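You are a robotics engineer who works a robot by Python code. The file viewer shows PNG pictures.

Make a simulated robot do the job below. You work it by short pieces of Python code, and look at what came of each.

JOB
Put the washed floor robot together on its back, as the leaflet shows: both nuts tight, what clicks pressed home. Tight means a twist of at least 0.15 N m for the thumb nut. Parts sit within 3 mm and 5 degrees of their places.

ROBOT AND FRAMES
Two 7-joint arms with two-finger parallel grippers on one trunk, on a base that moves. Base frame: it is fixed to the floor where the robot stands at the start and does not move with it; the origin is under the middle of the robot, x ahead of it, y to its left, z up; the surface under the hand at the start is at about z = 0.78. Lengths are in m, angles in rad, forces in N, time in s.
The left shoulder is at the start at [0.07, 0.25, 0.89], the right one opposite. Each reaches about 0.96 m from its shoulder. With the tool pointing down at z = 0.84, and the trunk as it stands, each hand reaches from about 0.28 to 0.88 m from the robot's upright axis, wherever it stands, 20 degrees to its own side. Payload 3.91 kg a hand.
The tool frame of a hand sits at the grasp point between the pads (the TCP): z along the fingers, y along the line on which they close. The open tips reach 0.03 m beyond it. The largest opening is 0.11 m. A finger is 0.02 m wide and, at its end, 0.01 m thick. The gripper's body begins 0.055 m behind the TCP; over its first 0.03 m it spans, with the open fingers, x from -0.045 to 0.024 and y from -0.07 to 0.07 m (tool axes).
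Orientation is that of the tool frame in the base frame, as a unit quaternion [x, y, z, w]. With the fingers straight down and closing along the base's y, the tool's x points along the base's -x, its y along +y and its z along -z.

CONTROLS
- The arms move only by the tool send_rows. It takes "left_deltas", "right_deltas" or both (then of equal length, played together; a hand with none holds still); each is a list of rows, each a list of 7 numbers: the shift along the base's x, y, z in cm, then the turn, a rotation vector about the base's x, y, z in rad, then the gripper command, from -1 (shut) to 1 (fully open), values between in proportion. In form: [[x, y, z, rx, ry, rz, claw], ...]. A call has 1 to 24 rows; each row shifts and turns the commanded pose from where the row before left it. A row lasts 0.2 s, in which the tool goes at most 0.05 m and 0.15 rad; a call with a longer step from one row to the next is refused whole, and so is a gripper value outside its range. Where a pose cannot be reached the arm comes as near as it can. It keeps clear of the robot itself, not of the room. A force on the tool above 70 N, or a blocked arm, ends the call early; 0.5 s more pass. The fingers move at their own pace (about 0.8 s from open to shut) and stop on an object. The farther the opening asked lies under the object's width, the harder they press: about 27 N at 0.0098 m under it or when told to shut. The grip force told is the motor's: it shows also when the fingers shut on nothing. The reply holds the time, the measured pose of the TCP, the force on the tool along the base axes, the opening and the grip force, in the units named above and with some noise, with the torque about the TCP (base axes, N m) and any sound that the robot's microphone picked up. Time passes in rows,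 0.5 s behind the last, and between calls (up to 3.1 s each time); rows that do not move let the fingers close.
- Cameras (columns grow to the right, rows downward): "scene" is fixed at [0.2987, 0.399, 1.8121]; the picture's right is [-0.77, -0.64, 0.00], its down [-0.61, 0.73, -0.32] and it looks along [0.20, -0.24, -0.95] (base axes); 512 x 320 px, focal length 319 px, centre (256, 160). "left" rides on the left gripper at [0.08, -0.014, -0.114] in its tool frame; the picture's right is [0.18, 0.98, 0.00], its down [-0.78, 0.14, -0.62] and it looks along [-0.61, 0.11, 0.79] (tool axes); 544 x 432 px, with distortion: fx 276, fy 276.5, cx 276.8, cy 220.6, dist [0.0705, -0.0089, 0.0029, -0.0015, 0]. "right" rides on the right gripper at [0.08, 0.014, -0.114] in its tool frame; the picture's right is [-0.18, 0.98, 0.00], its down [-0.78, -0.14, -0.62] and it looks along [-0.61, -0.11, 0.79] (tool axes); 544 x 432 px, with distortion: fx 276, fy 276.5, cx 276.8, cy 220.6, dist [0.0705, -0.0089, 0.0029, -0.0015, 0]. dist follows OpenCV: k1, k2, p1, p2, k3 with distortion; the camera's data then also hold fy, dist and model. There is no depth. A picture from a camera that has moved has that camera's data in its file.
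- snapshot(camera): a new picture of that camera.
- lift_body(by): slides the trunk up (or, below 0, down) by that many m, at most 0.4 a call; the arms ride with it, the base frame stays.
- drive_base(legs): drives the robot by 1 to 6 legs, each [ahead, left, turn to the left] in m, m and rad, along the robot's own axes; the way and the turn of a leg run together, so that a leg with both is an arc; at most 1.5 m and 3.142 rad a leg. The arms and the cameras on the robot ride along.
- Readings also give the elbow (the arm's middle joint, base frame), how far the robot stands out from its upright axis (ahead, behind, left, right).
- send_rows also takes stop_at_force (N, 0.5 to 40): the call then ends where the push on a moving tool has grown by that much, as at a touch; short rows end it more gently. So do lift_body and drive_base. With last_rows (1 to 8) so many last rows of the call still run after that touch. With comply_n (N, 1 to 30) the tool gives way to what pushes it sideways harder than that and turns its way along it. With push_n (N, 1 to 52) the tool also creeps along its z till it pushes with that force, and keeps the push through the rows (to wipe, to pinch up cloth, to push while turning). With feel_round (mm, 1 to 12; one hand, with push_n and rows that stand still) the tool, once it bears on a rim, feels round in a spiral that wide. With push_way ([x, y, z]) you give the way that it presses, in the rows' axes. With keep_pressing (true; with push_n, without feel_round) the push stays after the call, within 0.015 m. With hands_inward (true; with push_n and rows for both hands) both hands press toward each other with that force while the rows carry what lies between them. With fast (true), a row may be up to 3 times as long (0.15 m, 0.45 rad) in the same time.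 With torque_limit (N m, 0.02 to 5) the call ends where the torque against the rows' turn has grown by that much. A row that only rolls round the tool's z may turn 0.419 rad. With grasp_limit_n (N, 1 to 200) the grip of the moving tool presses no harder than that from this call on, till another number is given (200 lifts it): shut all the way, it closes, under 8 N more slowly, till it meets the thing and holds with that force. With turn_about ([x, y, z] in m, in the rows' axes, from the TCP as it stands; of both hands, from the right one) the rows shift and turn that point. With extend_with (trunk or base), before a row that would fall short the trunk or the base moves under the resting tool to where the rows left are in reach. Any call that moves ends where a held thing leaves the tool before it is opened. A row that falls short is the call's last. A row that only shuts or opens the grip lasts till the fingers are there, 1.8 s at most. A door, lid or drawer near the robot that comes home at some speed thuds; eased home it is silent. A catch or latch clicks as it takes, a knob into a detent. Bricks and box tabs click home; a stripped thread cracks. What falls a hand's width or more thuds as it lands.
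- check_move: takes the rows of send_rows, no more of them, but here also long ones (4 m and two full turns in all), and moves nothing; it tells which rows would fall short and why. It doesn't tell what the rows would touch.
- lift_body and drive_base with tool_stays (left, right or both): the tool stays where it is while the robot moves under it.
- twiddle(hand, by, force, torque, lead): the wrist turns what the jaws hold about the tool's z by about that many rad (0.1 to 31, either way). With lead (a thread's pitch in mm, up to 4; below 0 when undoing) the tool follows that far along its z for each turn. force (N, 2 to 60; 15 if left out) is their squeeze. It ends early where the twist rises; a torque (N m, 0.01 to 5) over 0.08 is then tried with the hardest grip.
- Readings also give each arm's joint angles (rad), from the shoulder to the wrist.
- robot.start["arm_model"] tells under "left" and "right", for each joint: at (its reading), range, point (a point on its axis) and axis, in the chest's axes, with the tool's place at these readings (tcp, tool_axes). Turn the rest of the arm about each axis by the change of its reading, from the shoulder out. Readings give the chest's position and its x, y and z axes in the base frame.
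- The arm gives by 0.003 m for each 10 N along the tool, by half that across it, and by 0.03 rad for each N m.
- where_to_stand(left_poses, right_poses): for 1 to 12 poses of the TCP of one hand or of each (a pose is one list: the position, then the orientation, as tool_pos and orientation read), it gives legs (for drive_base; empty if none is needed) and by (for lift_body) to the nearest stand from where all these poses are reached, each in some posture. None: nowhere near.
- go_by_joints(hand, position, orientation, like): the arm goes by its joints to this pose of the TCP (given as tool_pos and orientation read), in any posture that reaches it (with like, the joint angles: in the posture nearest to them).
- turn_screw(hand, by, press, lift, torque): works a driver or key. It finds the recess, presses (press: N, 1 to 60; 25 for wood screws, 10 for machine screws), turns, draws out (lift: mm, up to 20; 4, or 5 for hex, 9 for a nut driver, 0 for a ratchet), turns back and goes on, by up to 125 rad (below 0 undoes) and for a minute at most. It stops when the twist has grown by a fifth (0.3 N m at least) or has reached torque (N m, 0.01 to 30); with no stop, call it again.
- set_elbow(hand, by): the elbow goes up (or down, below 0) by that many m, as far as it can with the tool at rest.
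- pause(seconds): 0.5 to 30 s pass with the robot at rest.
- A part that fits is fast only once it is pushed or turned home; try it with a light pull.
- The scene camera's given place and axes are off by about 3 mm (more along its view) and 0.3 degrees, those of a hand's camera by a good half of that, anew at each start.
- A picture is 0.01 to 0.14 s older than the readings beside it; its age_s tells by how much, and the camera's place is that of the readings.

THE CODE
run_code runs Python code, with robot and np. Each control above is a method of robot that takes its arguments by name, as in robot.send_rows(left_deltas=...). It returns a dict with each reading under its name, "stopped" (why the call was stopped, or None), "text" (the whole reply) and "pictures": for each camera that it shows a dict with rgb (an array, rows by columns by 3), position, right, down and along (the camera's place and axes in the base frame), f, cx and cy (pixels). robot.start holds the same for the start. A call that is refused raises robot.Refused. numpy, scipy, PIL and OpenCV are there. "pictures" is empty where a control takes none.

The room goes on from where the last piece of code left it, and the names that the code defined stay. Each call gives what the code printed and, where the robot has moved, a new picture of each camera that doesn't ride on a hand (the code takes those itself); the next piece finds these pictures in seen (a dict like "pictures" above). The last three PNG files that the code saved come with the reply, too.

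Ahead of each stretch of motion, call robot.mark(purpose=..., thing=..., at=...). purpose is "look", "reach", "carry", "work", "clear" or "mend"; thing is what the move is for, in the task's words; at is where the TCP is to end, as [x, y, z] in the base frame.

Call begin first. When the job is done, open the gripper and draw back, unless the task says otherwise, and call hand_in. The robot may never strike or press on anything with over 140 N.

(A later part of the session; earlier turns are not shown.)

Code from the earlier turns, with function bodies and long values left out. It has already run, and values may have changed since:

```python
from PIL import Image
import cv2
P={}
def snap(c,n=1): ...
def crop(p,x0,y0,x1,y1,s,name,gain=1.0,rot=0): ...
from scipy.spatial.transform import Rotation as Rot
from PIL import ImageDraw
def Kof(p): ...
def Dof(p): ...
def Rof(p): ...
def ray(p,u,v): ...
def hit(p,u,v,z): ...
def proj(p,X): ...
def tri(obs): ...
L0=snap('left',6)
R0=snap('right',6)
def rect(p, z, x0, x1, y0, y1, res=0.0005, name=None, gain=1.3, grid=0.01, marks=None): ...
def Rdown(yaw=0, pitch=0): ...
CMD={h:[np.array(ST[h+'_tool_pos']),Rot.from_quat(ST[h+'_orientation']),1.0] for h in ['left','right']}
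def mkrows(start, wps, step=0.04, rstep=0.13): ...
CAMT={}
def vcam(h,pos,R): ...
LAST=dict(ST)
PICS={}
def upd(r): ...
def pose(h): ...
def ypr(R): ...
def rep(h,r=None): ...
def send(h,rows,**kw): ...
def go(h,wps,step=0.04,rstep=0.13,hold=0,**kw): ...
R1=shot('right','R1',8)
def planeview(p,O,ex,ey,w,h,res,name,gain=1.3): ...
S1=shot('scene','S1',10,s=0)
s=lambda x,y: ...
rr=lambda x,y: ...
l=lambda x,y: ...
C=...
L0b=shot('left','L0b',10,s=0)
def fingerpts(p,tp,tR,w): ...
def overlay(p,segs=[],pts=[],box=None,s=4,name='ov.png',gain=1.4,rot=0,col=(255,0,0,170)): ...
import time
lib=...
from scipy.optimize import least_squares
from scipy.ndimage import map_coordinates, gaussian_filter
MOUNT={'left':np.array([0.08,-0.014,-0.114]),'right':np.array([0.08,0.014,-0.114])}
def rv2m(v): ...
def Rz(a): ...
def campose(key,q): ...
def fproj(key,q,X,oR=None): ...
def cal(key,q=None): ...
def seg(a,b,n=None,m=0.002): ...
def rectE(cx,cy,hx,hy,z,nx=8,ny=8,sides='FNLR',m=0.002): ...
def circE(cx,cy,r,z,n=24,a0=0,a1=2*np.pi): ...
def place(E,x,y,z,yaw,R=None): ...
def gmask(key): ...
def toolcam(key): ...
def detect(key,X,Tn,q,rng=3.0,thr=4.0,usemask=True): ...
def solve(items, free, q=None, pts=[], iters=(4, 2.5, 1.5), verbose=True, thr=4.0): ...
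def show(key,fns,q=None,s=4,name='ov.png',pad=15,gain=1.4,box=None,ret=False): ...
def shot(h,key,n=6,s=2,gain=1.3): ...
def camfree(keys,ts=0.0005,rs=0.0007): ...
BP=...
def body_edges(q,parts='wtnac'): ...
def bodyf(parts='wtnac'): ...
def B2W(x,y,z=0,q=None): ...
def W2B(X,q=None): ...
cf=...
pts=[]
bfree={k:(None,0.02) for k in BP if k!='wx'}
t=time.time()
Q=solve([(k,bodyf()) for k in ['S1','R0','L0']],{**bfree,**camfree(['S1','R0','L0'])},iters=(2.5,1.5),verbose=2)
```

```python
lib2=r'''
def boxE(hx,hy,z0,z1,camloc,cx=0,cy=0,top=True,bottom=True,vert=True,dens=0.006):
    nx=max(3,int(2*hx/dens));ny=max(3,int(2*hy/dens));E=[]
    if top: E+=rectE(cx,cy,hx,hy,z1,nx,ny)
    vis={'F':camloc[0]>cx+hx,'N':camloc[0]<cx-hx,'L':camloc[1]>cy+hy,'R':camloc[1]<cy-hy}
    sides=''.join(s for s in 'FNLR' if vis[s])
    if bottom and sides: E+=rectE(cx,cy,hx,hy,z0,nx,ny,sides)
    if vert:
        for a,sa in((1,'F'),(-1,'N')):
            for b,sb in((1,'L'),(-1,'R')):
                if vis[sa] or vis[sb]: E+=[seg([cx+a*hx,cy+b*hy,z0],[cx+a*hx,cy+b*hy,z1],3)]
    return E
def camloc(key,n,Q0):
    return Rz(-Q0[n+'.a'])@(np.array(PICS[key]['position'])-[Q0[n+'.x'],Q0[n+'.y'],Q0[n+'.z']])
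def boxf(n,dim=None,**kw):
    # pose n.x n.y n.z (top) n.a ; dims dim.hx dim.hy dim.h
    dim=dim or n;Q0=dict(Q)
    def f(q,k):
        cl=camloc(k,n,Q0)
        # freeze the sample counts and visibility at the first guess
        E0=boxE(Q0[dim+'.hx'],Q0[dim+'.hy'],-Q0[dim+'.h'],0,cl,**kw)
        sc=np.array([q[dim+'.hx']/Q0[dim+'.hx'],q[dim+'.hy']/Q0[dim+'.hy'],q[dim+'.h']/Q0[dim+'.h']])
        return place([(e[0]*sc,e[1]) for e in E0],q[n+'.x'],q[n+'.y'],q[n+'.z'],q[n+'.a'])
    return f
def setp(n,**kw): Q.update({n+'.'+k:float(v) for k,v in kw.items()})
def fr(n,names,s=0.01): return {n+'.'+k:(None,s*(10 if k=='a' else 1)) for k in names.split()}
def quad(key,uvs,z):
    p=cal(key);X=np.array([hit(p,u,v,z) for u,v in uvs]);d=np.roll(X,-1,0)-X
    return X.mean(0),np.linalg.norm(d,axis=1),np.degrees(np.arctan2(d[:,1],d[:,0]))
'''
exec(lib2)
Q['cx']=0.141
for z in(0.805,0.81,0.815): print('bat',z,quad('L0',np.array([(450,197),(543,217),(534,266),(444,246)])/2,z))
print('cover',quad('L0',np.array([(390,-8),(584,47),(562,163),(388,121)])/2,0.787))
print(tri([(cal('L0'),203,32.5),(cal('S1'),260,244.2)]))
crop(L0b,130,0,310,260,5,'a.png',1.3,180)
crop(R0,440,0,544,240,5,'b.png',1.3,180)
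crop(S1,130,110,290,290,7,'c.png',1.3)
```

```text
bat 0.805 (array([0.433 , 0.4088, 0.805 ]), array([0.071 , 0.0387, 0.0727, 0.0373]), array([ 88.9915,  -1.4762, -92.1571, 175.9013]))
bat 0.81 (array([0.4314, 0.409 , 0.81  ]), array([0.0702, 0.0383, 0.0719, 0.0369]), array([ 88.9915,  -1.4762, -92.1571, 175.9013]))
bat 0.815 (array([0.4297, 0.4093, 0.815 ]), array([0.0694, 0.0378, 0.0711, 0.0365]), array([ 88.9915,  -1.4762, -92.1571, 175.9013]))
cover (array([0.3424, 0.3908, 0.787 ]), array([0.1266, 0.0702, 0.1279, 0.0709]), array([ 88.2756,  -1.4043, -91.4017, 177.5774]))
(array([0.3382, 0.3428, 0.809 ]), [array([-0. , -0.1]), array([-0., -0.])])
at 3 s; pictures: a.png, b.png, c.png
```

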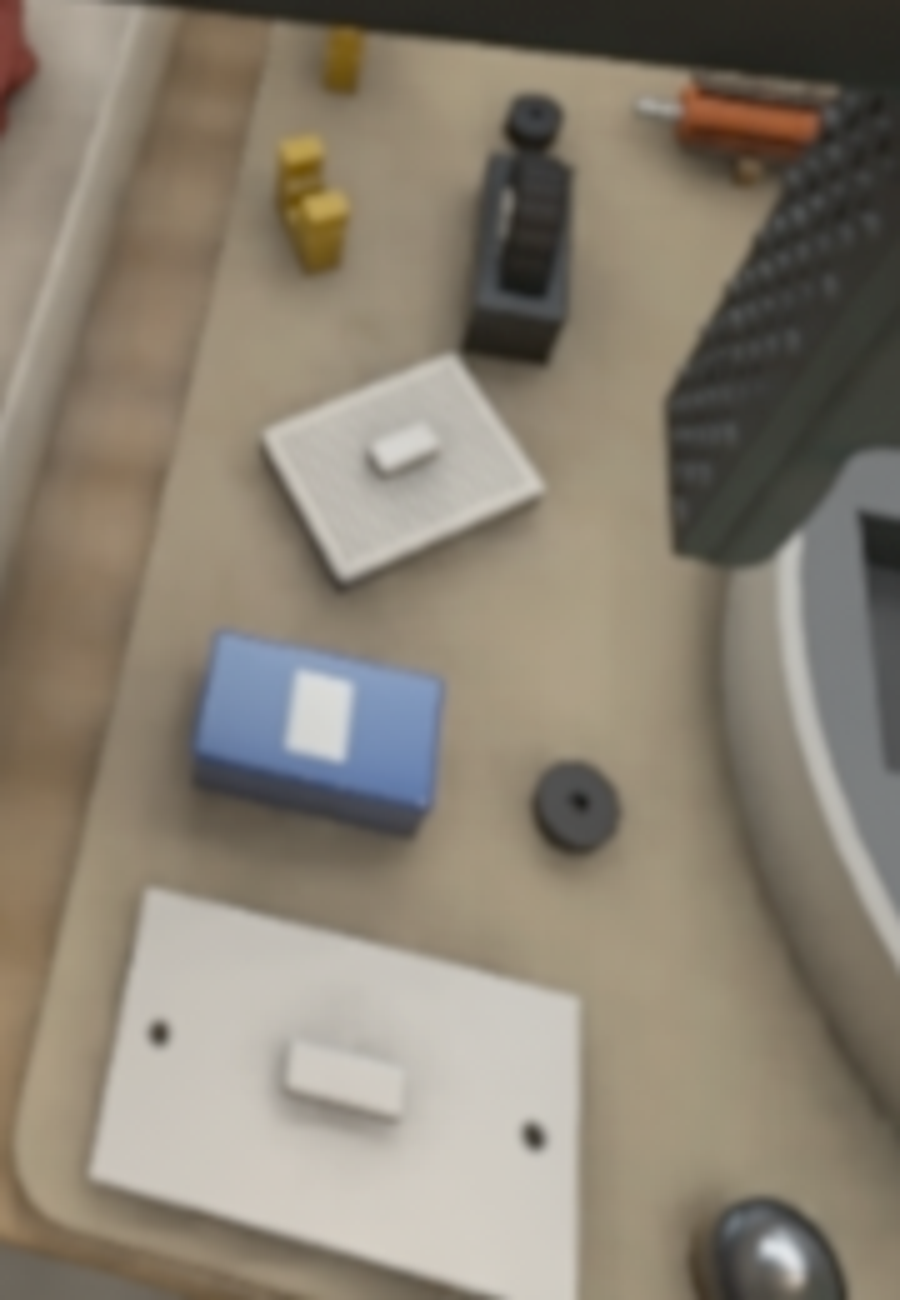

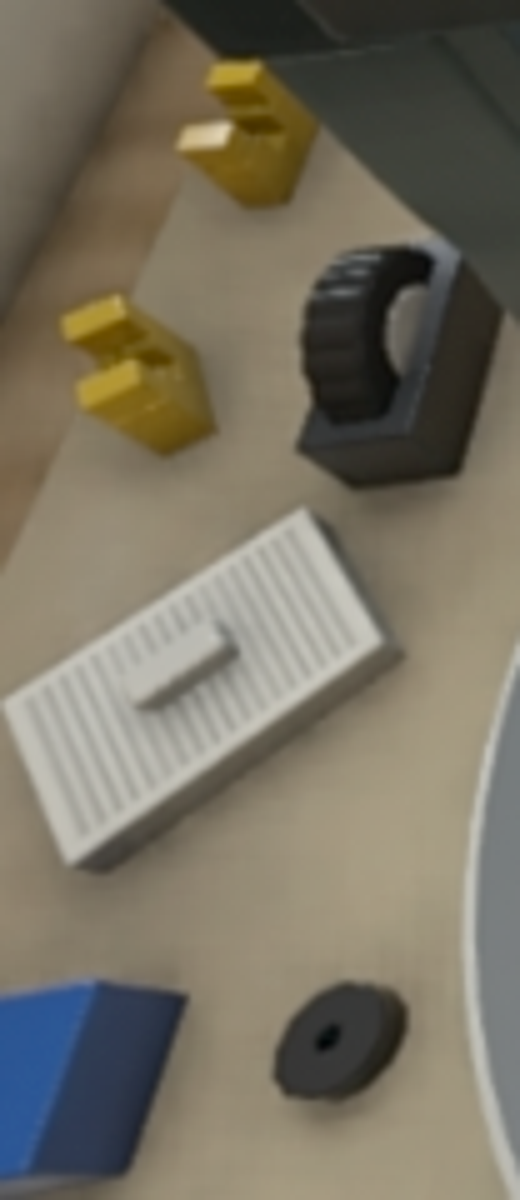

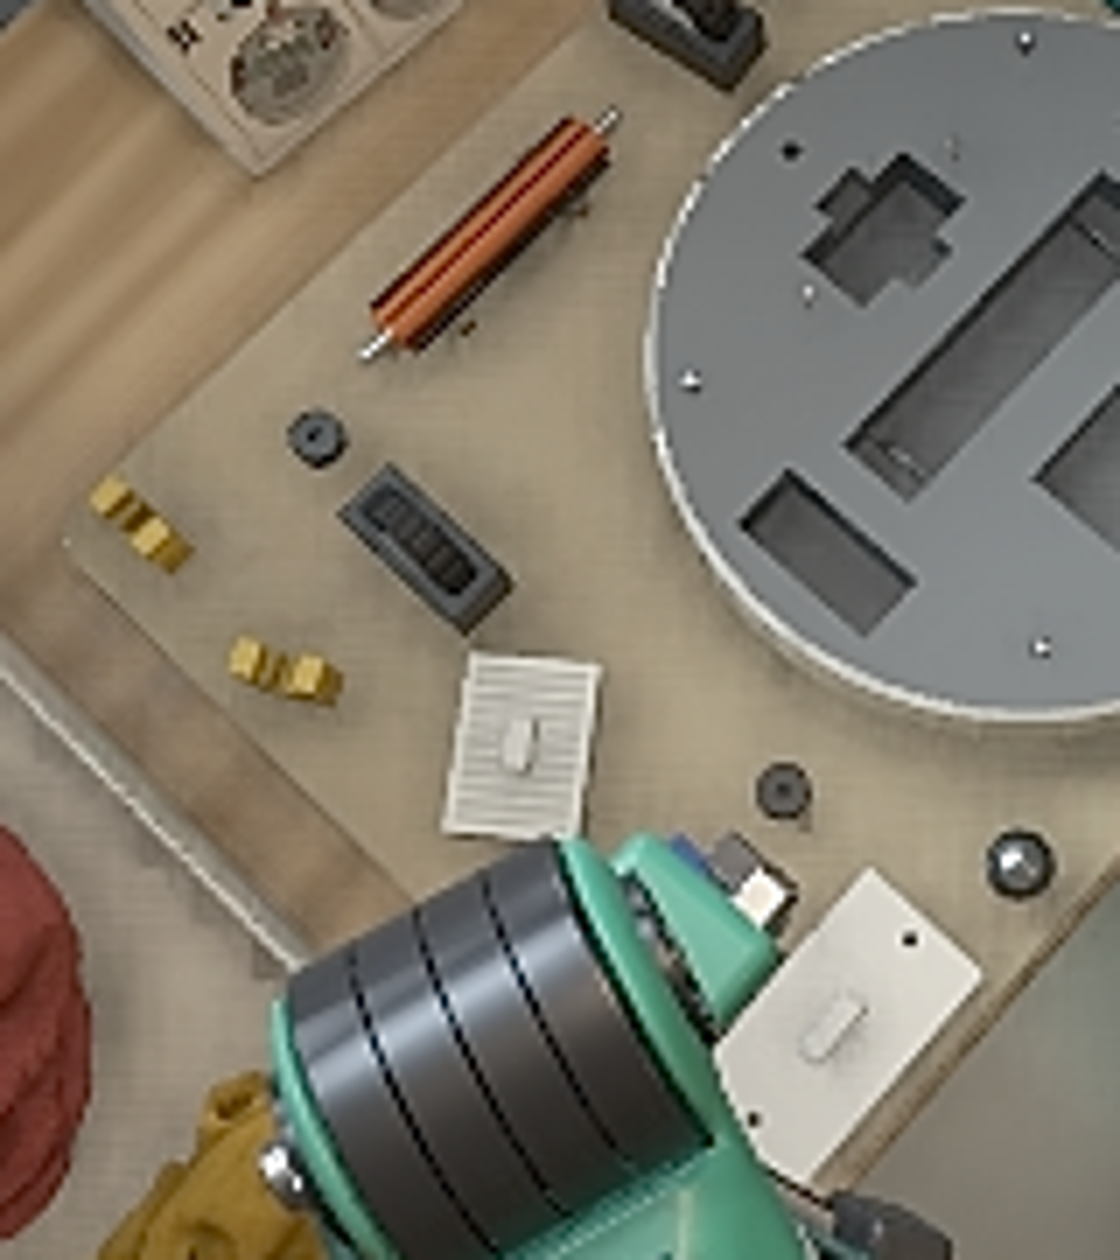

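```python
def plane2(key,a,b):
    p=cal(key);n=np.cross(ray(p,*a),ray(p,*b));n/=np.linalg.norm(n);return n,n@p['position']
n1,d1=plane2('S1',(84,160),(165,240));n2,d2=plane2('L0',(343,70),(284,250))
for x in(0.4,0.7): print('rim',np.linalg.solve([n1,n2,[1,0,0]],[d1,d2,x]))
setp('bat',x=0.4297,y=0.4093,z=0.815,a=-0.03,hx=0.0183,hy=0.0345,h=0.03)
cc=lambda n,a,b,c=0:(lambda q:Rz(q[n+'.a'])@np.array([a*q[n+'.hx'],b*q[n+'.hy'],-c*q[n+'.h']])+[q[n+'.x'],q[n+'.y'],q[n+'.z']])
bq=lambda x,y:(544-x/5,240-y/5)
aq=lambda x,y:(310-x/5,260-y/5)
pts=[('R0',cc('bat',1,-1),*bq(98,983),1),('R0',cc('bat',1,-1,1),*bq(187,995),1),('R0',cc('bat',-1,-1),*bq(28,1173),1),('R0',cc('bat',-1,-1,1),*bq(130,1175),1),
('L0b',cc('bat',1,1),*aq(218,630),1),('L0b',cc('bat',1,-1),*aq(444,678),1),('L0b',cc('bat',-1,-1),*aq(431,808),1),('L0b',cc('bat',-1,1),*aq(195,752),1),('L0b',cc('bat',-1,-1,1),*aq(413,835),1)]
Q=solve([],fr('bat','x y z a hx hy h'),pts=pts,iters=(1,))
Q=solve([(k,boxf('bat')) for k in['R0','L0']],fr('bat','x y z a hx hy h'),iters=(2,1.5))
lw=[([0.431,0.409,0.91],Rdown(-np.pi/2-0.03),0.15)]
rw=[([0.455,-0.125,1.04],Rdown(np.radians(75),0.6),1)]
def both(lw,rw,step=0.04,rstep=0.13):
    out={}
    for h,w in(('left',lw),('right',rw)):
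        out[h]=mkrows([*pose(h),CMD[h][2]],w,step,rstep)
    n=max(len(out[h][0]) for h in out)
    for h in out:
        rows,end=out[h];R=np.array(rows);m=len(R)
        if m<n:
            cum=np.vstack([np.zeros(6),np.cumsum(R[:,:6],0)]);t=np.linspace(0,m,n+1)
            c2=np.stack([np.interp(t,np.arange(m+1),cum[:,j]) for j in range(6)],1)
            cl=np.interp(t[1:],np.arange(m+1),np.r_[CMD[h][2],R[:,6]])
            rows=np.c_[np.diff(c2,axis=0),cl].tolist()
        out[h]=(rows,end)
    return out
o=both(lw,rw);print(len(o['left'][0]))
print(robot.check_move(left_deltas=o['left'][0],right_deltas=o['right'][0])['text'])
print(proj(vcam('right',rw[0][0],rw[0][1]),[B2W(0.14,0),B2W(0,0),B2W(-0.11,0),B2W(0,0.13),B2W(0,-0.13),B2W(0.084,0.05),B2W(0.084,0,0.05)]))
```

```text
rim [0.4    0.5137 0.8894]
rim [0.7    0.5098 0.858 ]

pts [[-0.1, 0.5], [-0.2, 0.0], [0.2, 0.3], [0.5, 0.5], [-0.1, -0.2], [0.4, -0.7], [0.1, -0.1], [0.1, 0.0], [-0.2, -0.8]]
bat.x=0.4260(0.6), bat.y=0.4090(0.6), bat.z=0.8289(1.3), bat.a=-0.0399(13.8), bat.hx=0.0182(0.4), bat.hy=0.0342(0.6), bat.h=0.0338(1.7)
R0:24/0.13 L0:51/0.22
bat.x=0.4254(0.2), bat.y=0.4085(0.3), bat.z=0.8298(0.6), bat.a=-0.0364(6.2), bat.hx=0.0183(0.1), bat.hy=0.0343(0.3), bat.h=0.0347(0.6)
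13
every row is in reach
[[240.0186 164.651 ]
 [323.8637 139.4507]
 [405.5508 114.2161]
 [338.1842 175.0669]
 [298.0986  74.3132]
 [282.3962 168.7889]
 [274.525  184.0972]]
at 3 s; pictures: scene
```

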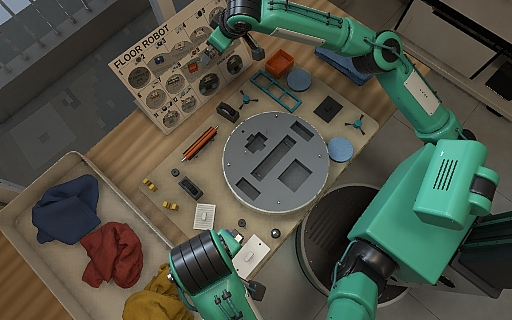

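```python
def go2(lw,rw,**kw):
    o=both(lw,rw);n=len(o['left'][0])
    for i in range(0,n,24):
        r=robot.send_rows(left_deltas=o['left'][0][i:i+24],right_deltas=o['right'][0][i:i+24],**kw);upd(r)
        if r['stopped']: break
    rep('left',r);rep('right',r)
    for h in o: CMD[h]=o[h][1]
    return r
def rep(h,r=None):
    r=r or LAST;p,R=pose(h)
    print(h,'t',r.get('t'),'pos',p,'ypr',np.degrees(ypr(R)).round(2),'F',r[h+'_wrist_force'],'T',r[h+'_torque'],'w',r[h+'_gripper_width'],'gf',r[h+'_finger_force'],'| stopped:',r.get('stopped'))
    std=('t:','left_','right_','trunk travel','robot x','stands out','chest ','left joints allow','right joints allow')
    ex=[l for l in r['text'].split('\n') if not l.startswith(std)]
    if ex: print('   >>',' / '.join(ex))
claw=lambda w: float(np.clip(w/0.11*2-1,-1,1))
robot.mark(purpose='reach',thing='battery',at=[0.4254,0.4085,0.92])
r=go2([([0.4254,0.4085,0.92],Rdown(-np.pi/2-0.036),claw(0.062))],rw)
shot('left','L1');shot('right','R2');shot('scene','S2',s=0)
for k in['L1','R2']:
    tp,tR=toolcam(k);print(k,tp,tp-PICS[k]['tool'][0],np.degrees(ypr(Rot.from_matrix(tR))))
print(LAST['left_joint angles'],LAST['right_joint angles'],LAST['chest position'])
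```

```text
left t 7.0 pos [0.4267 0.408  0.9208] ypr [-91.78  -0.16   0.16] F [0.8, -0.6, -0.2] T [0.0, 0.02, 0.02] w 0.0622 gf 0.0 | stopped: None
right t 7.0 pos [ 0.4534 -0.1236  1.0391] ypr [ 75.1  -34.51   0.03] F [0.1, 0.2, -0.3] T [0.02, -0.01, 0.03] w 0.1098 gf 0.1 | stopped: None
L1 [0.4263 0.4067 0.9199] [-0.0004 -0.0013 -0.0009] [-91.7499  -0.3711   0.072 ]
R2 [ 0.4528 -0.1231  1.0408] [-0.0006  0.0005  0.0017] [ 75.0863 -34.542    0.159 ]
[-0.164, 2.004, 0.538, 2.012, 2.11, -1.676, -0.977] [2.039, 0.846, -1.253, 1.941, 2.168, -1.433, -0.019] [0.0036, 0.0005, 0.8886]
at 7 s; pictures: scene, L1.png, R2.png
```

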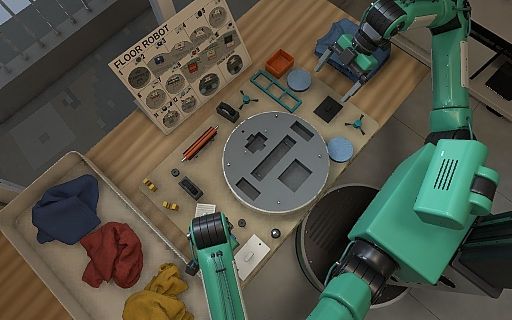

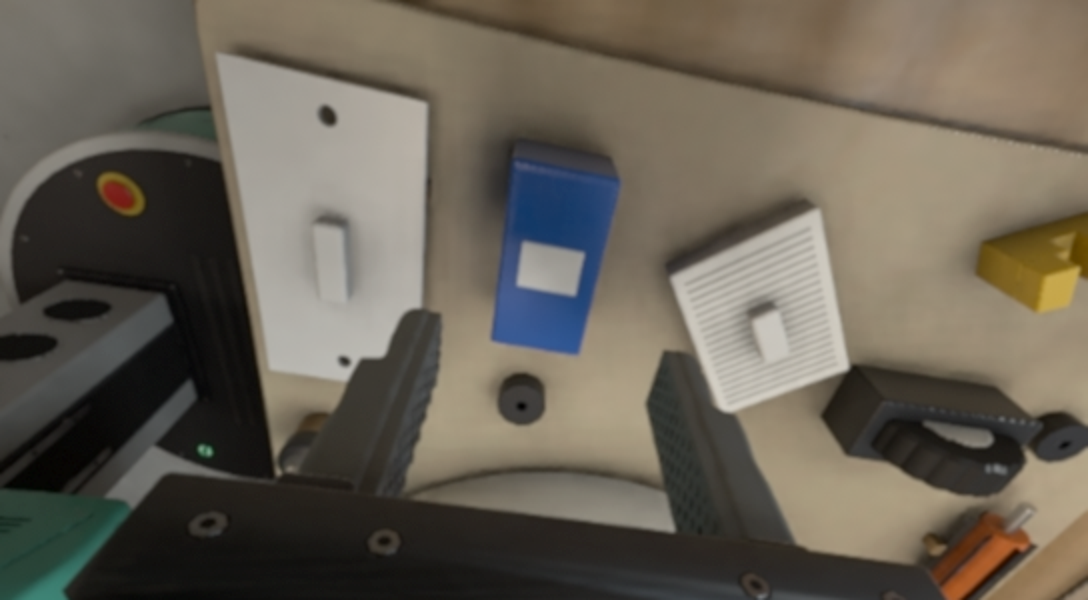

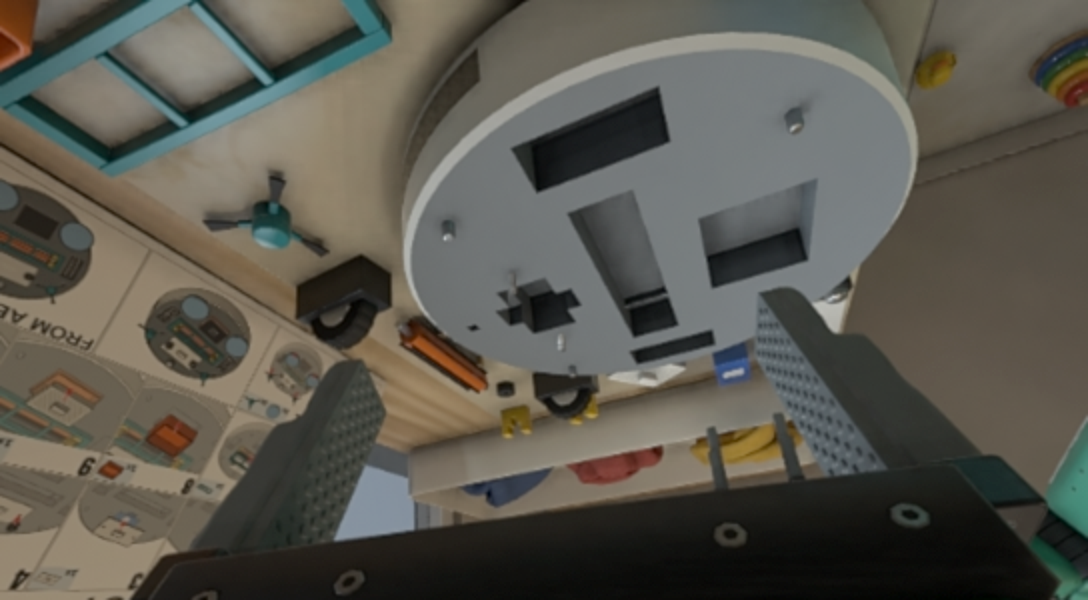

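```python
cq=lambda x,y:(130+x/7,110+y/7)
setp('cov',x=0.339,y=0.391,z=0.798,a=-0.03,hx=0.034,hy=0.062,h=0.003)
setp('fil',x=0.52,y=0.385,z=0.808,a=0.6,hx=0.031,hy=0.04,h=0.012)
pts=[('L1',cc('cov',-1,1),216/2,53/2,1),('L1',cc('cov',1,1),428/2,102/2,1),('L1',cc('cov',-1,-1),269/2,370/2,1),
('L0b',cc('cov',1,1),*aq(148,886),1),('L0b',cc('cov',1,-1),*aq(582,996),1),('L0b',cc('cov',-1,1),*aq(88,1177),1),('S1',cc('cov',1,-1),*cq(869,866),1),('S1',cc('cov',-1,-1),*cq(984,972),1)]
Q=solve([],fr('cov','x y z a hx hy'),pts=pts,iters=(1,))
print(quad('L0b',[aq(262,434),aq(455,352),aq(546,490),aq(343,582)],0.808))
Q['fil.a']=-0.65
pts=[('L0b',cc('fil',1,1),*aq(262,434),1),('L0b',cc('fil',1,-1),*aq(455,352),1),('L0b',cc('fil',-1,-1),*aq(546,490),1),('L0b',cc('fil',-1,1),*aq(343,582),1),
('L1',cc('fil',1,1),819/2,207/2,1),('L1',cc('fil',-1,1),668/2,275/2,1),('L1',cc('fil',1,-1),850/2,367/2,1),('L1',cc('fil',-1,-1),725/2,413/2,1)]
Q['fil.a']=0.6
Q=solve([],fr('fil','x y z a hx hy'),pts=pts,iters=(1,))
ITEMS=[(k,bodyf()) for k in['S1','R0','L0','R2']]+[(k,boxf('bat')) for k in['R0','L0','L1']]+[(k,boxf('cov',bottom=False,vert=False)) for k in['L0','L1']]+[(k,boxf('fil',vert=False)) for k in['L0','L1','R0','S1']]
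FREE={**bfree,**fr('bat','x y z a hx hy h'),**fr('cov','x y z a hx hy'),**fr('fil','x y z a hx hy h')}
Q=solve(ITEMS,{**FREE,**camfree(set(i[0] for i in ITEMS))},iters=(4,2.5,1.5),verbose=2)
show('L1',[boxf('bat'),boxf('cov',bottom=False,vert=False),boxf('fil',vert=False)],s=0,name='a.png');show('R2',[bodyf()],s=0,name='b.png');
```

```text
pts [[-0.1, -0.4], [0.1, 0.8], [0.6, 0.3], [0.5, -0.1], [0.5, -0.3], [0.2, -0.2], [-0.0, -0.1], [0.2, 0.1]]
cov.x=0.3405(0.4), cov.y=0.3925(0.6), cov.z=0.8050(1.5), cov.a=-0.0374(5.3), cov.hx=0.0341(0.4), cov.hy=0.0614(0.5)
(array([0.5249, 0.3889, 0.808 ]), array([0.0807, 0.0603, 0.0799, 0.0597]), array([ -54.67  , -146.4095,  124.9458,   34.2974]))

pts [[0.6, -0.3], [0.5, -0.3], [-0.2, 0.2], [-0.0, -0.2], [-0.2, -0.4], [1.1, 0.5], [0.0, -0.0], [-0.8, 0.5]]
fil.x=0.5277(1.3), fil.y=0.3887(1.0), fil.z=0.8021(2.6), fil.a=0.6156(7.8), fil.hx=0.0304(0.5), fil.hy=0.0409(0.6)
S1:200/0.01 R0:194/0.03 L0:108/0.12 R2:200/0.12 R0:23/0.14 L0:51/0.30 L1:44/0.17 L0:56/0.03 L1:44/0.02 L0:69/0.19 L1:44/0.10 R0:66/0.08 S1:69/0.23
bx=0.4641(0.5), by=0.1129(0.5), bz=0.8558(1.0), ba=-0.0405(1.6), wy=0.1299(0.2), whx=0.0383(0.1), why=0.0173(0.1), tx=0.0080(0.1), thx=0.0203(0.1), thy=0.0891(0.2), nx=-0.0790(0.2), nhx=0.0345(0.1), nhy=0.0444(0.2), ax=0.0840(0.2), ahx=0.0192(0.2), ahy=0.0352(0.2), aox=0.0312(0.2), aoy=0.0133(0.2), cx=0.1420(0.6), ch=0.0039(0.4), bat.x=0.4261(0.5), bat.y=0.4092(0.6), bat.z=0.8285(1.0), bat.a=-0.0402(4.1), bat.hx=0.0187(0.1), bat.hy=0.0342(0.1), bat.h=0.0347(0.6), cov.x=0.3406(0.5), cov.y=0.3927(0.5), cov.z=0.8059(1.2), cov.a=-0.0397(2.4), cov.hx=0.0341(0.1), cov.hy=0.0612(0.2), fil.x=0.5249(0.6), fil.y=0.3898(0.6), fil.z=0.8084(1.1), fil.a=0.6045(3.2), fil.hx=0.0300(0.1), fil.hy=0.0400(0.1), fil.h=0.0149(0.4), right.t0=-0.0012(0.8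), right.r0=0.0001(1.3), right.t1=0.0003(1.0), right.r1=-0.0005(1.6), right.t2=0.0007(0.9), right.r2=0.0018(1.3), scene.t0=-0.0016(2.5), scene.r0=0.0014(2.4), scene.t1=-0.0011(2.4), scene.r1=-0.0049(2.4), scene.t2=0.0016(1.8), scene.r2=0.0000(1.8), left.t0=0.0012(0.6), left.r0=-0.0007(1.8), left.t1=0.0001(0.9), left.r1=-0.0007(1.5), left.t2=-0.0008(0.9), left.r2=0.0018(1.4), R0.t0=0.0001(0.5), R0.r0=0.0000(0.7), R0.t1=-0.0001(0.4), R0.r1=-0.0001(0.7), R0.t2=0.0002(0.4), R0.r2=-0.0002(0.6), L1.t0=-0.0001(0.5), L1.r0=-0.0001(0.7), L1.t1=-0.0001(0.5), L1.r1=0.0000(0.7), L1.t2=0.0001(0.4), L1.r2=-0.0001(0.7), L0.t0=-0.0002(0.5), L0.r0=0.0000(0.7), L0.t1=0.0002(0.5), L0.r1=0.0001(0.7), L0.t2=-0.0000(0.5), L0.r2=0.0000(0.7), R2.t0=0.0001(0.5), R2.r0=-0.0001(0.7), R2.t1=0.0000(0.5), R2.r1=-0.0000(0.7), R2.t2=-0.0002(0.4), R2.r2=0.0001(0.6)
at 7 s; pictures: a.png, b.png
```

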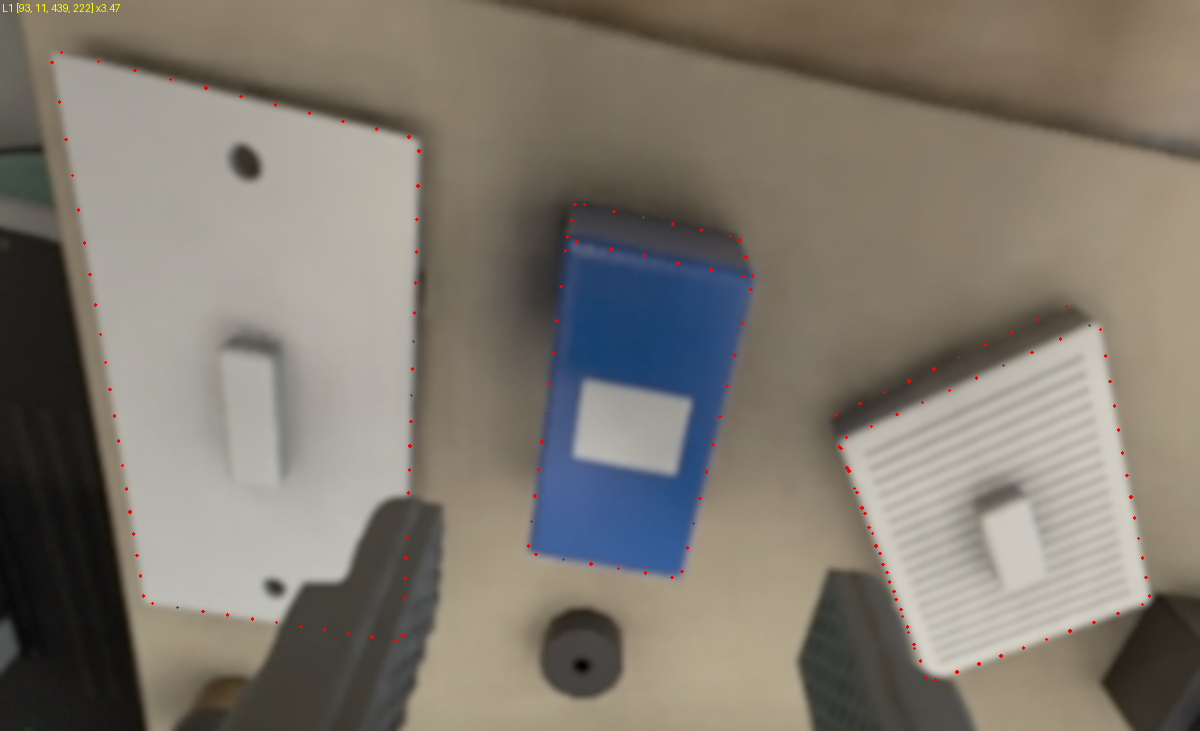

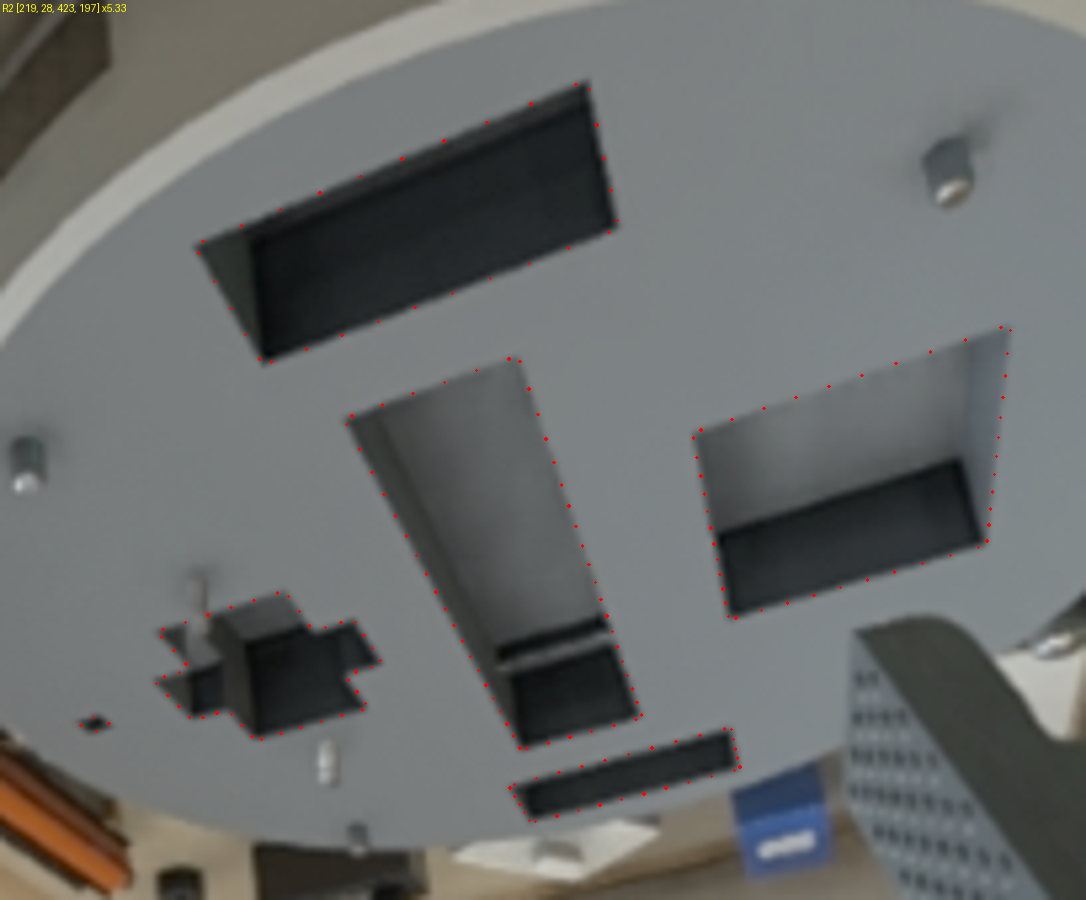

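```python
def sweep(key,fn,vals,top=3):
    p=PICS[key]
    if 'g' not in p: p['g']=gaussian_filter(p['rgb'].astype(float),(0.5,0.5,0))
    pr=[]
    for v in vals:
        uv=fproj(key,Q,fn(v))-0.5;pr.append([map_coordinates(p['g'][:,:,c],[uv[:,1],uv[:,0]],order=3,mode='nearest').mean() for c in range(3)])
    pr=np.array(pr);g=np.linalg.norm(np.gradient(pr,axis=0),axis=1)
    i=[j for j in range(1,len(g)-1) if g[j]>g[j-1] and g[j]>=g[j+1]];i=sorted(i,key=lambda j:-g[j])[:top]
    return [(round(float(vals[j]),4),round(float(g[j]),1)) for j in sorted(i)]
def bl(a,b,n=8): return np.array([B2W(*q) for q in np.linspace(a,b,n)])
zs=np.arange(-0.002,0.06,0.0002)
q=Q
print('bat far wall',sweep('R0',lambda d:bl([q['ax']+q['ahx'],0.018,-d],[q['ax']+q['ahx'],0.028,-d]),zs))
print('notch far wall',sweep('R0',lambda d:bl([q['ax']+q['aox'],-0.008,-d],[q['ax']+q['aox'],0.008,-d]),zs,4))
print('notch lip',sweep('R0',lambda d:bl([q['ax']+q['ahx'],-0.008,-d],[q['ax']+q['ahx'],0.008,-d]),zs,4))
print('trough far',sweep('R0',lambda d:bl([q['tx']+q['thx'],0.02,-d],[q['tx']+q['thx'],0.06,-d]),zs))
print('trough left',sweep('R0',lambda d:bl([q['tx']-0.005,q['thy'],-d],[q['tx']+0.012,q['thy'],-d]),zs,4))
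print('bin left',sweep('R2',lambda d:bl([q['nx']-0.02,q['nhy'],-d],[q['nx']+0.02,q['nhy'],-d]),zs))
print('wheel left',sweep('R0',lambda d:bl([-0.02,q['wy']+q['why'],-d],[0.02,q['wy']+q['why'],-d]),zs))
crop(PICS['R2'],210,45,410,195,7,'a.png',1.3)
crop(R0,205,0,425,200,6,'b.png',1.3)
```

```text
bat far wall [(-0.0002, 4.3), (0.0364, 1.2), (0.0568, 0.5)]
notch far wall [(0.0, 4.3), (0.0172, 1.8), (0.0396, 2.7), (0.0586, 1.7)]
notch lip [(0.0094, 0.6), (0.018, 2.8), (0.036, 1.8), (0.049, 0.5)]
trough far [(-0.0004, 3.7), (0.029, 0.8), (0.0594, 0.3)]
trough left [(0.0, 3.5), (0.0172, 0.2), (0.0276, 1.4), (0.0556, 0.4)]
bin left [(0.0, 8.1), (0.0294, 4.7), (0.0352, 0.6)]
wheel left [(0.0, 5.0), (0.0256, 0.2), (0.0328, 1.9)]
at 7 s; pictures: a.png, b.png
```

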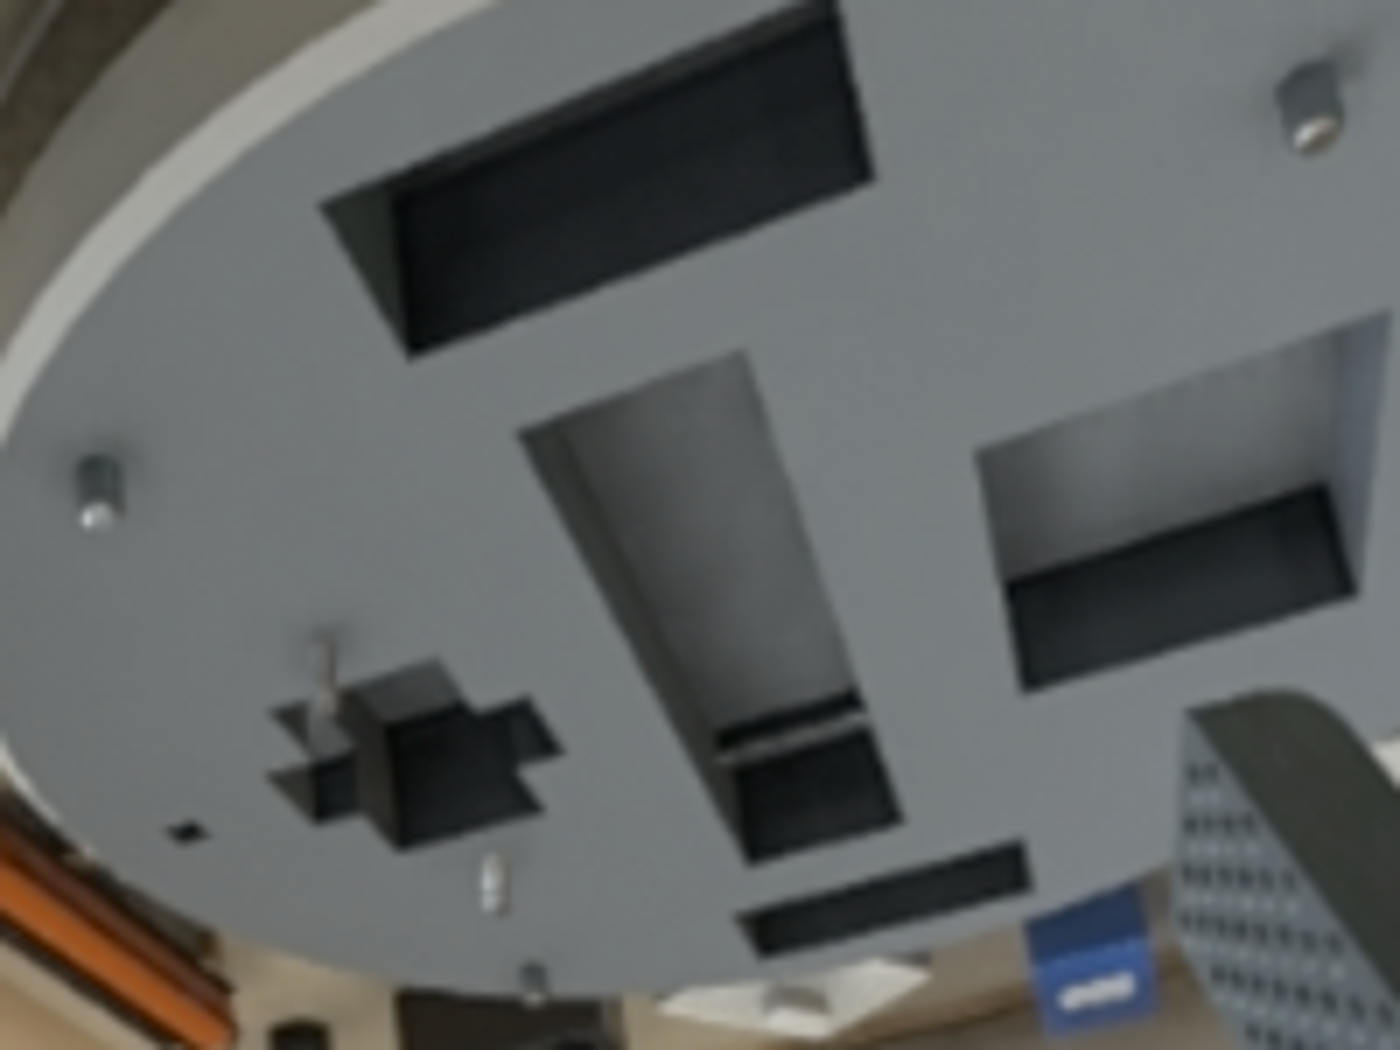

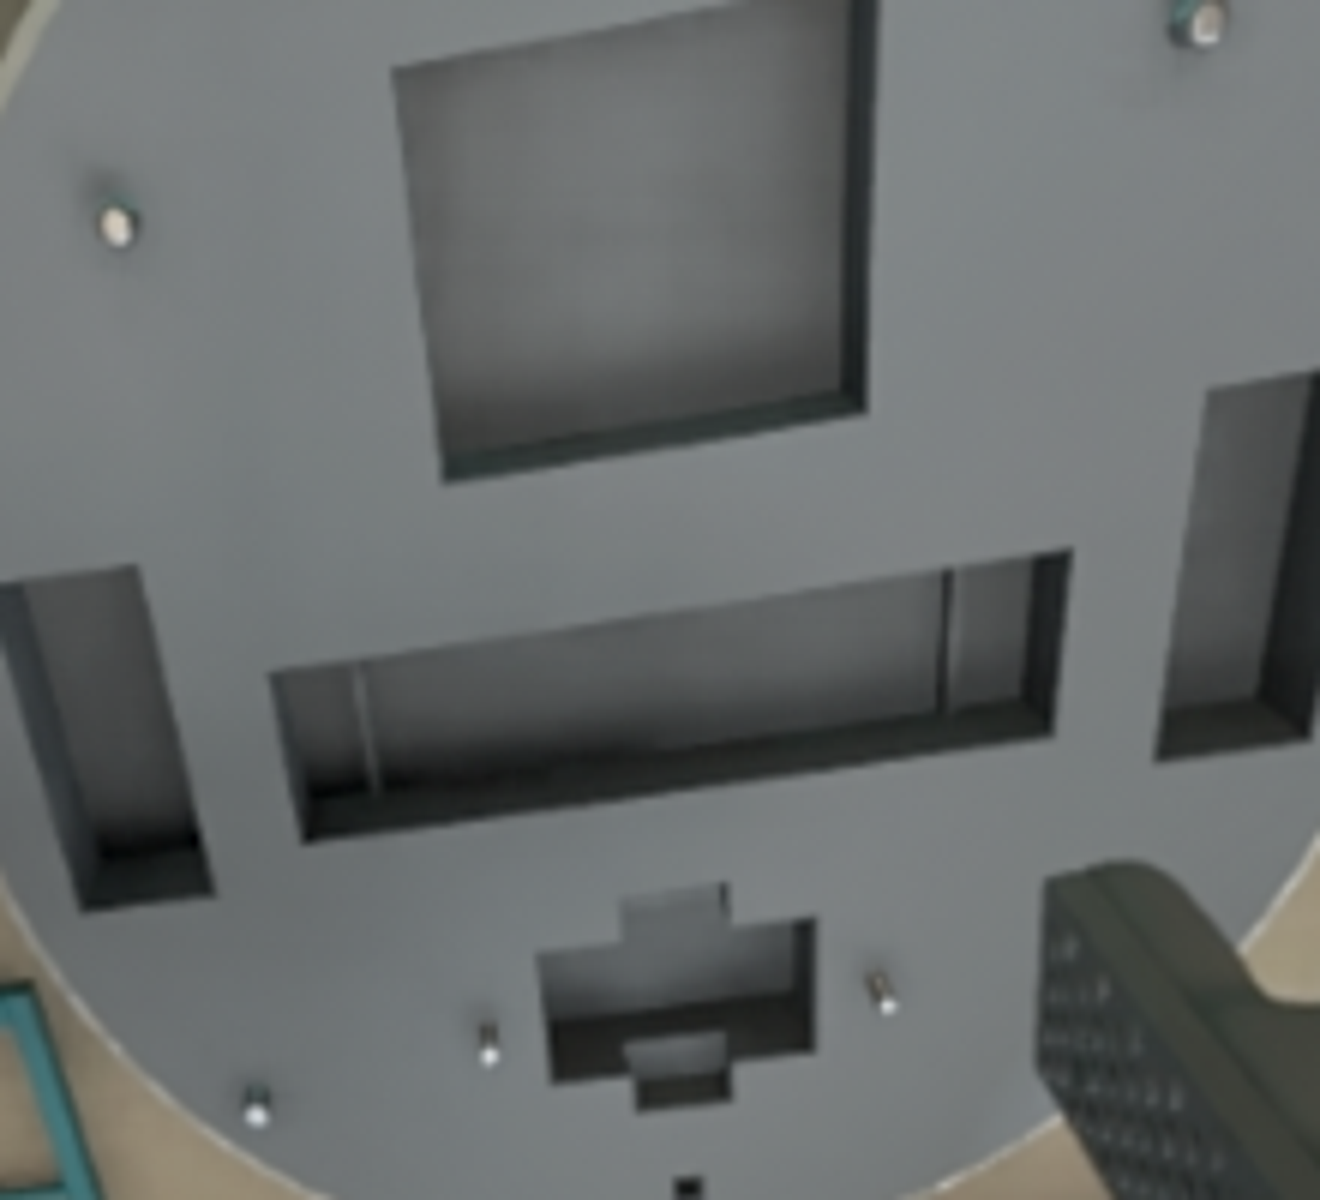

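```python
ob=[('L0b',1,-1,60+402/3.5,120+100/3.5),('L0b',-1,-1,60+409/3.5,120+210/3.5),('L0b',1,1,60+1092/3.5,120+215/3.5),('L0b',-1,1,60+1053/3.5,120+305/3.5),
('R1',1,-1,70+388/3.5,120+208/3.5),('R1',-1,-1,70+431/3.5,120+300/3.5),('R1',1,1,70+1084/3.5,120+92/3.5),('R1',-1,1,70+1079/3.5,120+200/3.5)]
def rs(x):
    o=[]
    for k,sx,sy,u,v in ob:
        tp,tR=toolcam(k);j=0 if k=='L0b' else 2
        o+=list(fproj(k,Q,(tp+tR@[sx*x[0]+x[3+j],sy*(0.055+x[1])+x[4+j],x[2]])[None])[0]-[u,v])
    return np.r_[o,x[3:]/0.002]
so=least_squares(rs,[0.01,0,0.03,0,0,0,0]);print(so.x,so.fun.round(1))
overlay(PICS['L1'],box=(130,130,420,280),s=5,name='a.png',gain=1.8);
```

```text
[ 0.0095  0.0016  0.029  -0.0004  0.0007  0.0006 -0.0006] [ 0.3  0.4  0.1 -0.5  0.  -0.3 -0.6  0.  -0.1  0.  -0.3  0.2  0.4 -0.1  0.1  0.2 -0.2  0.4  0.3 -0.3]
at 7 s; pictures: a.png
```

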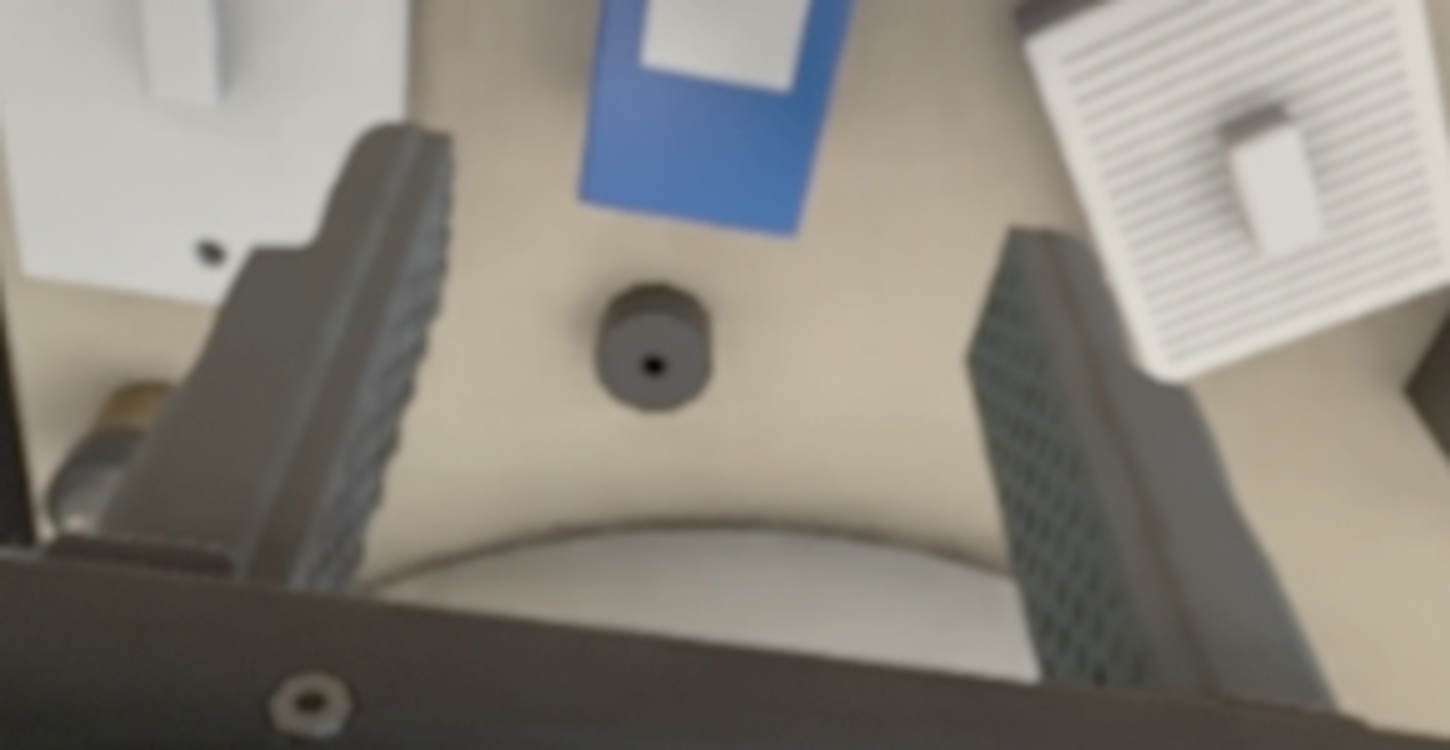

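```python
def nomR(sg):
    ps=np.radians(10.25)*sg;th=np.radians(37.95)
    r=np.array([np.sin(ps),np.cos(ps),0]);a=np.array([-np.sin(th)*np.cos(ps),np.sin(th)*np.sin(ps),np.cos(th)])
    return np.array([r,np.cross(a,r),a]).T
MOUNT={'left':np.array([0.08,-0.0145,-0.114]),'right':np.array([0.08,0.0145,-0.114])}
CAMT={'left':(MOUNT['left'],nomR(1)),'right':(MOUNT['right'],nomR(-1))}
def rpose(h): return np.array(LAST[h+'_tool_pos']),Rot.from_quat(LAST[h+'_orientation'])
def pose(h):
    p=robot.snapshot(camera=h)['pictures'][h];Rt=Rof(p)@CAMT[h][1].T
    return np.array(p['position'])-Rt@MOUNT[h],Rot.from_matrix(Rt)
def rep(h,r=None):
    r=r or LAST;p,R=pose(h)
    print(h,'t',r.get('t'),'pos',p,'ypr',np.degrees(ypr(R)).round(2),'(rd',np.array(r[h+'_tool_pos']),') F',r[h+'_wrist_force'],'T',r[h+'_torque'],'w',r[h+'_gripper_width'],'gf',r[h+'_finger_force'],'| stopped:',r.get('stopped'))
    std=('t:','left_','right_','trunk travel','robot x','stands out','chest ','left joints allow','right joints allow')
    ex=[l for l in r['text'].split('\n') if not l.startswith(std)]
    if ex: print('   >>',' / '.join(ex))
def grip(h,c,**kw):
    CMD[h][2]=c;return send(h,[[0,0,0,0,0,0,float(c)]],**kw)
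TIP=0.029
tgt=[Q['bat.x'],Q['bat.y'],Q['bat.z']-0.009+TIP]
robot.mark(purpose='reach',thing='battery',at=tgt)
r=go('left',[(tgt,Rdown(-np.pi/2+Q['bat.a']),claw(0.052))],step=0.02)
shot('left','L2',s=0)
r=grip('left',-1)
shot('left','L3',s=0)
show('L2',[boxf('bat')],s=0,name='a.png',pad=60);show('L3',[boxf('bat')],s=0,name='b.png',pad=60);
```

```text
left t 8.7 pos [0.4243 0.4109 0.8495] ypr [-92.37   0.28  -0.09] (rd [0.4246 0.4105 0.8493] ) F [-0.5, 0.2, -0.4] T [0.03, 0.0, 0.01] w 0.0521 gf 0.1 | stopped: None
left t 9.3 pos [0.4242 0.4113 0.8496] ypr [-92.38   0.26  -0.17] (rd [0.4244 0.4109 0.8494] ) F [-0.2, 0.0, 0.0] T [0.01, 0.0, 0.01] w 0.0375 gf 26.7 | stopped: None
at 9 s; pictures: scene, a.png, b.png
```

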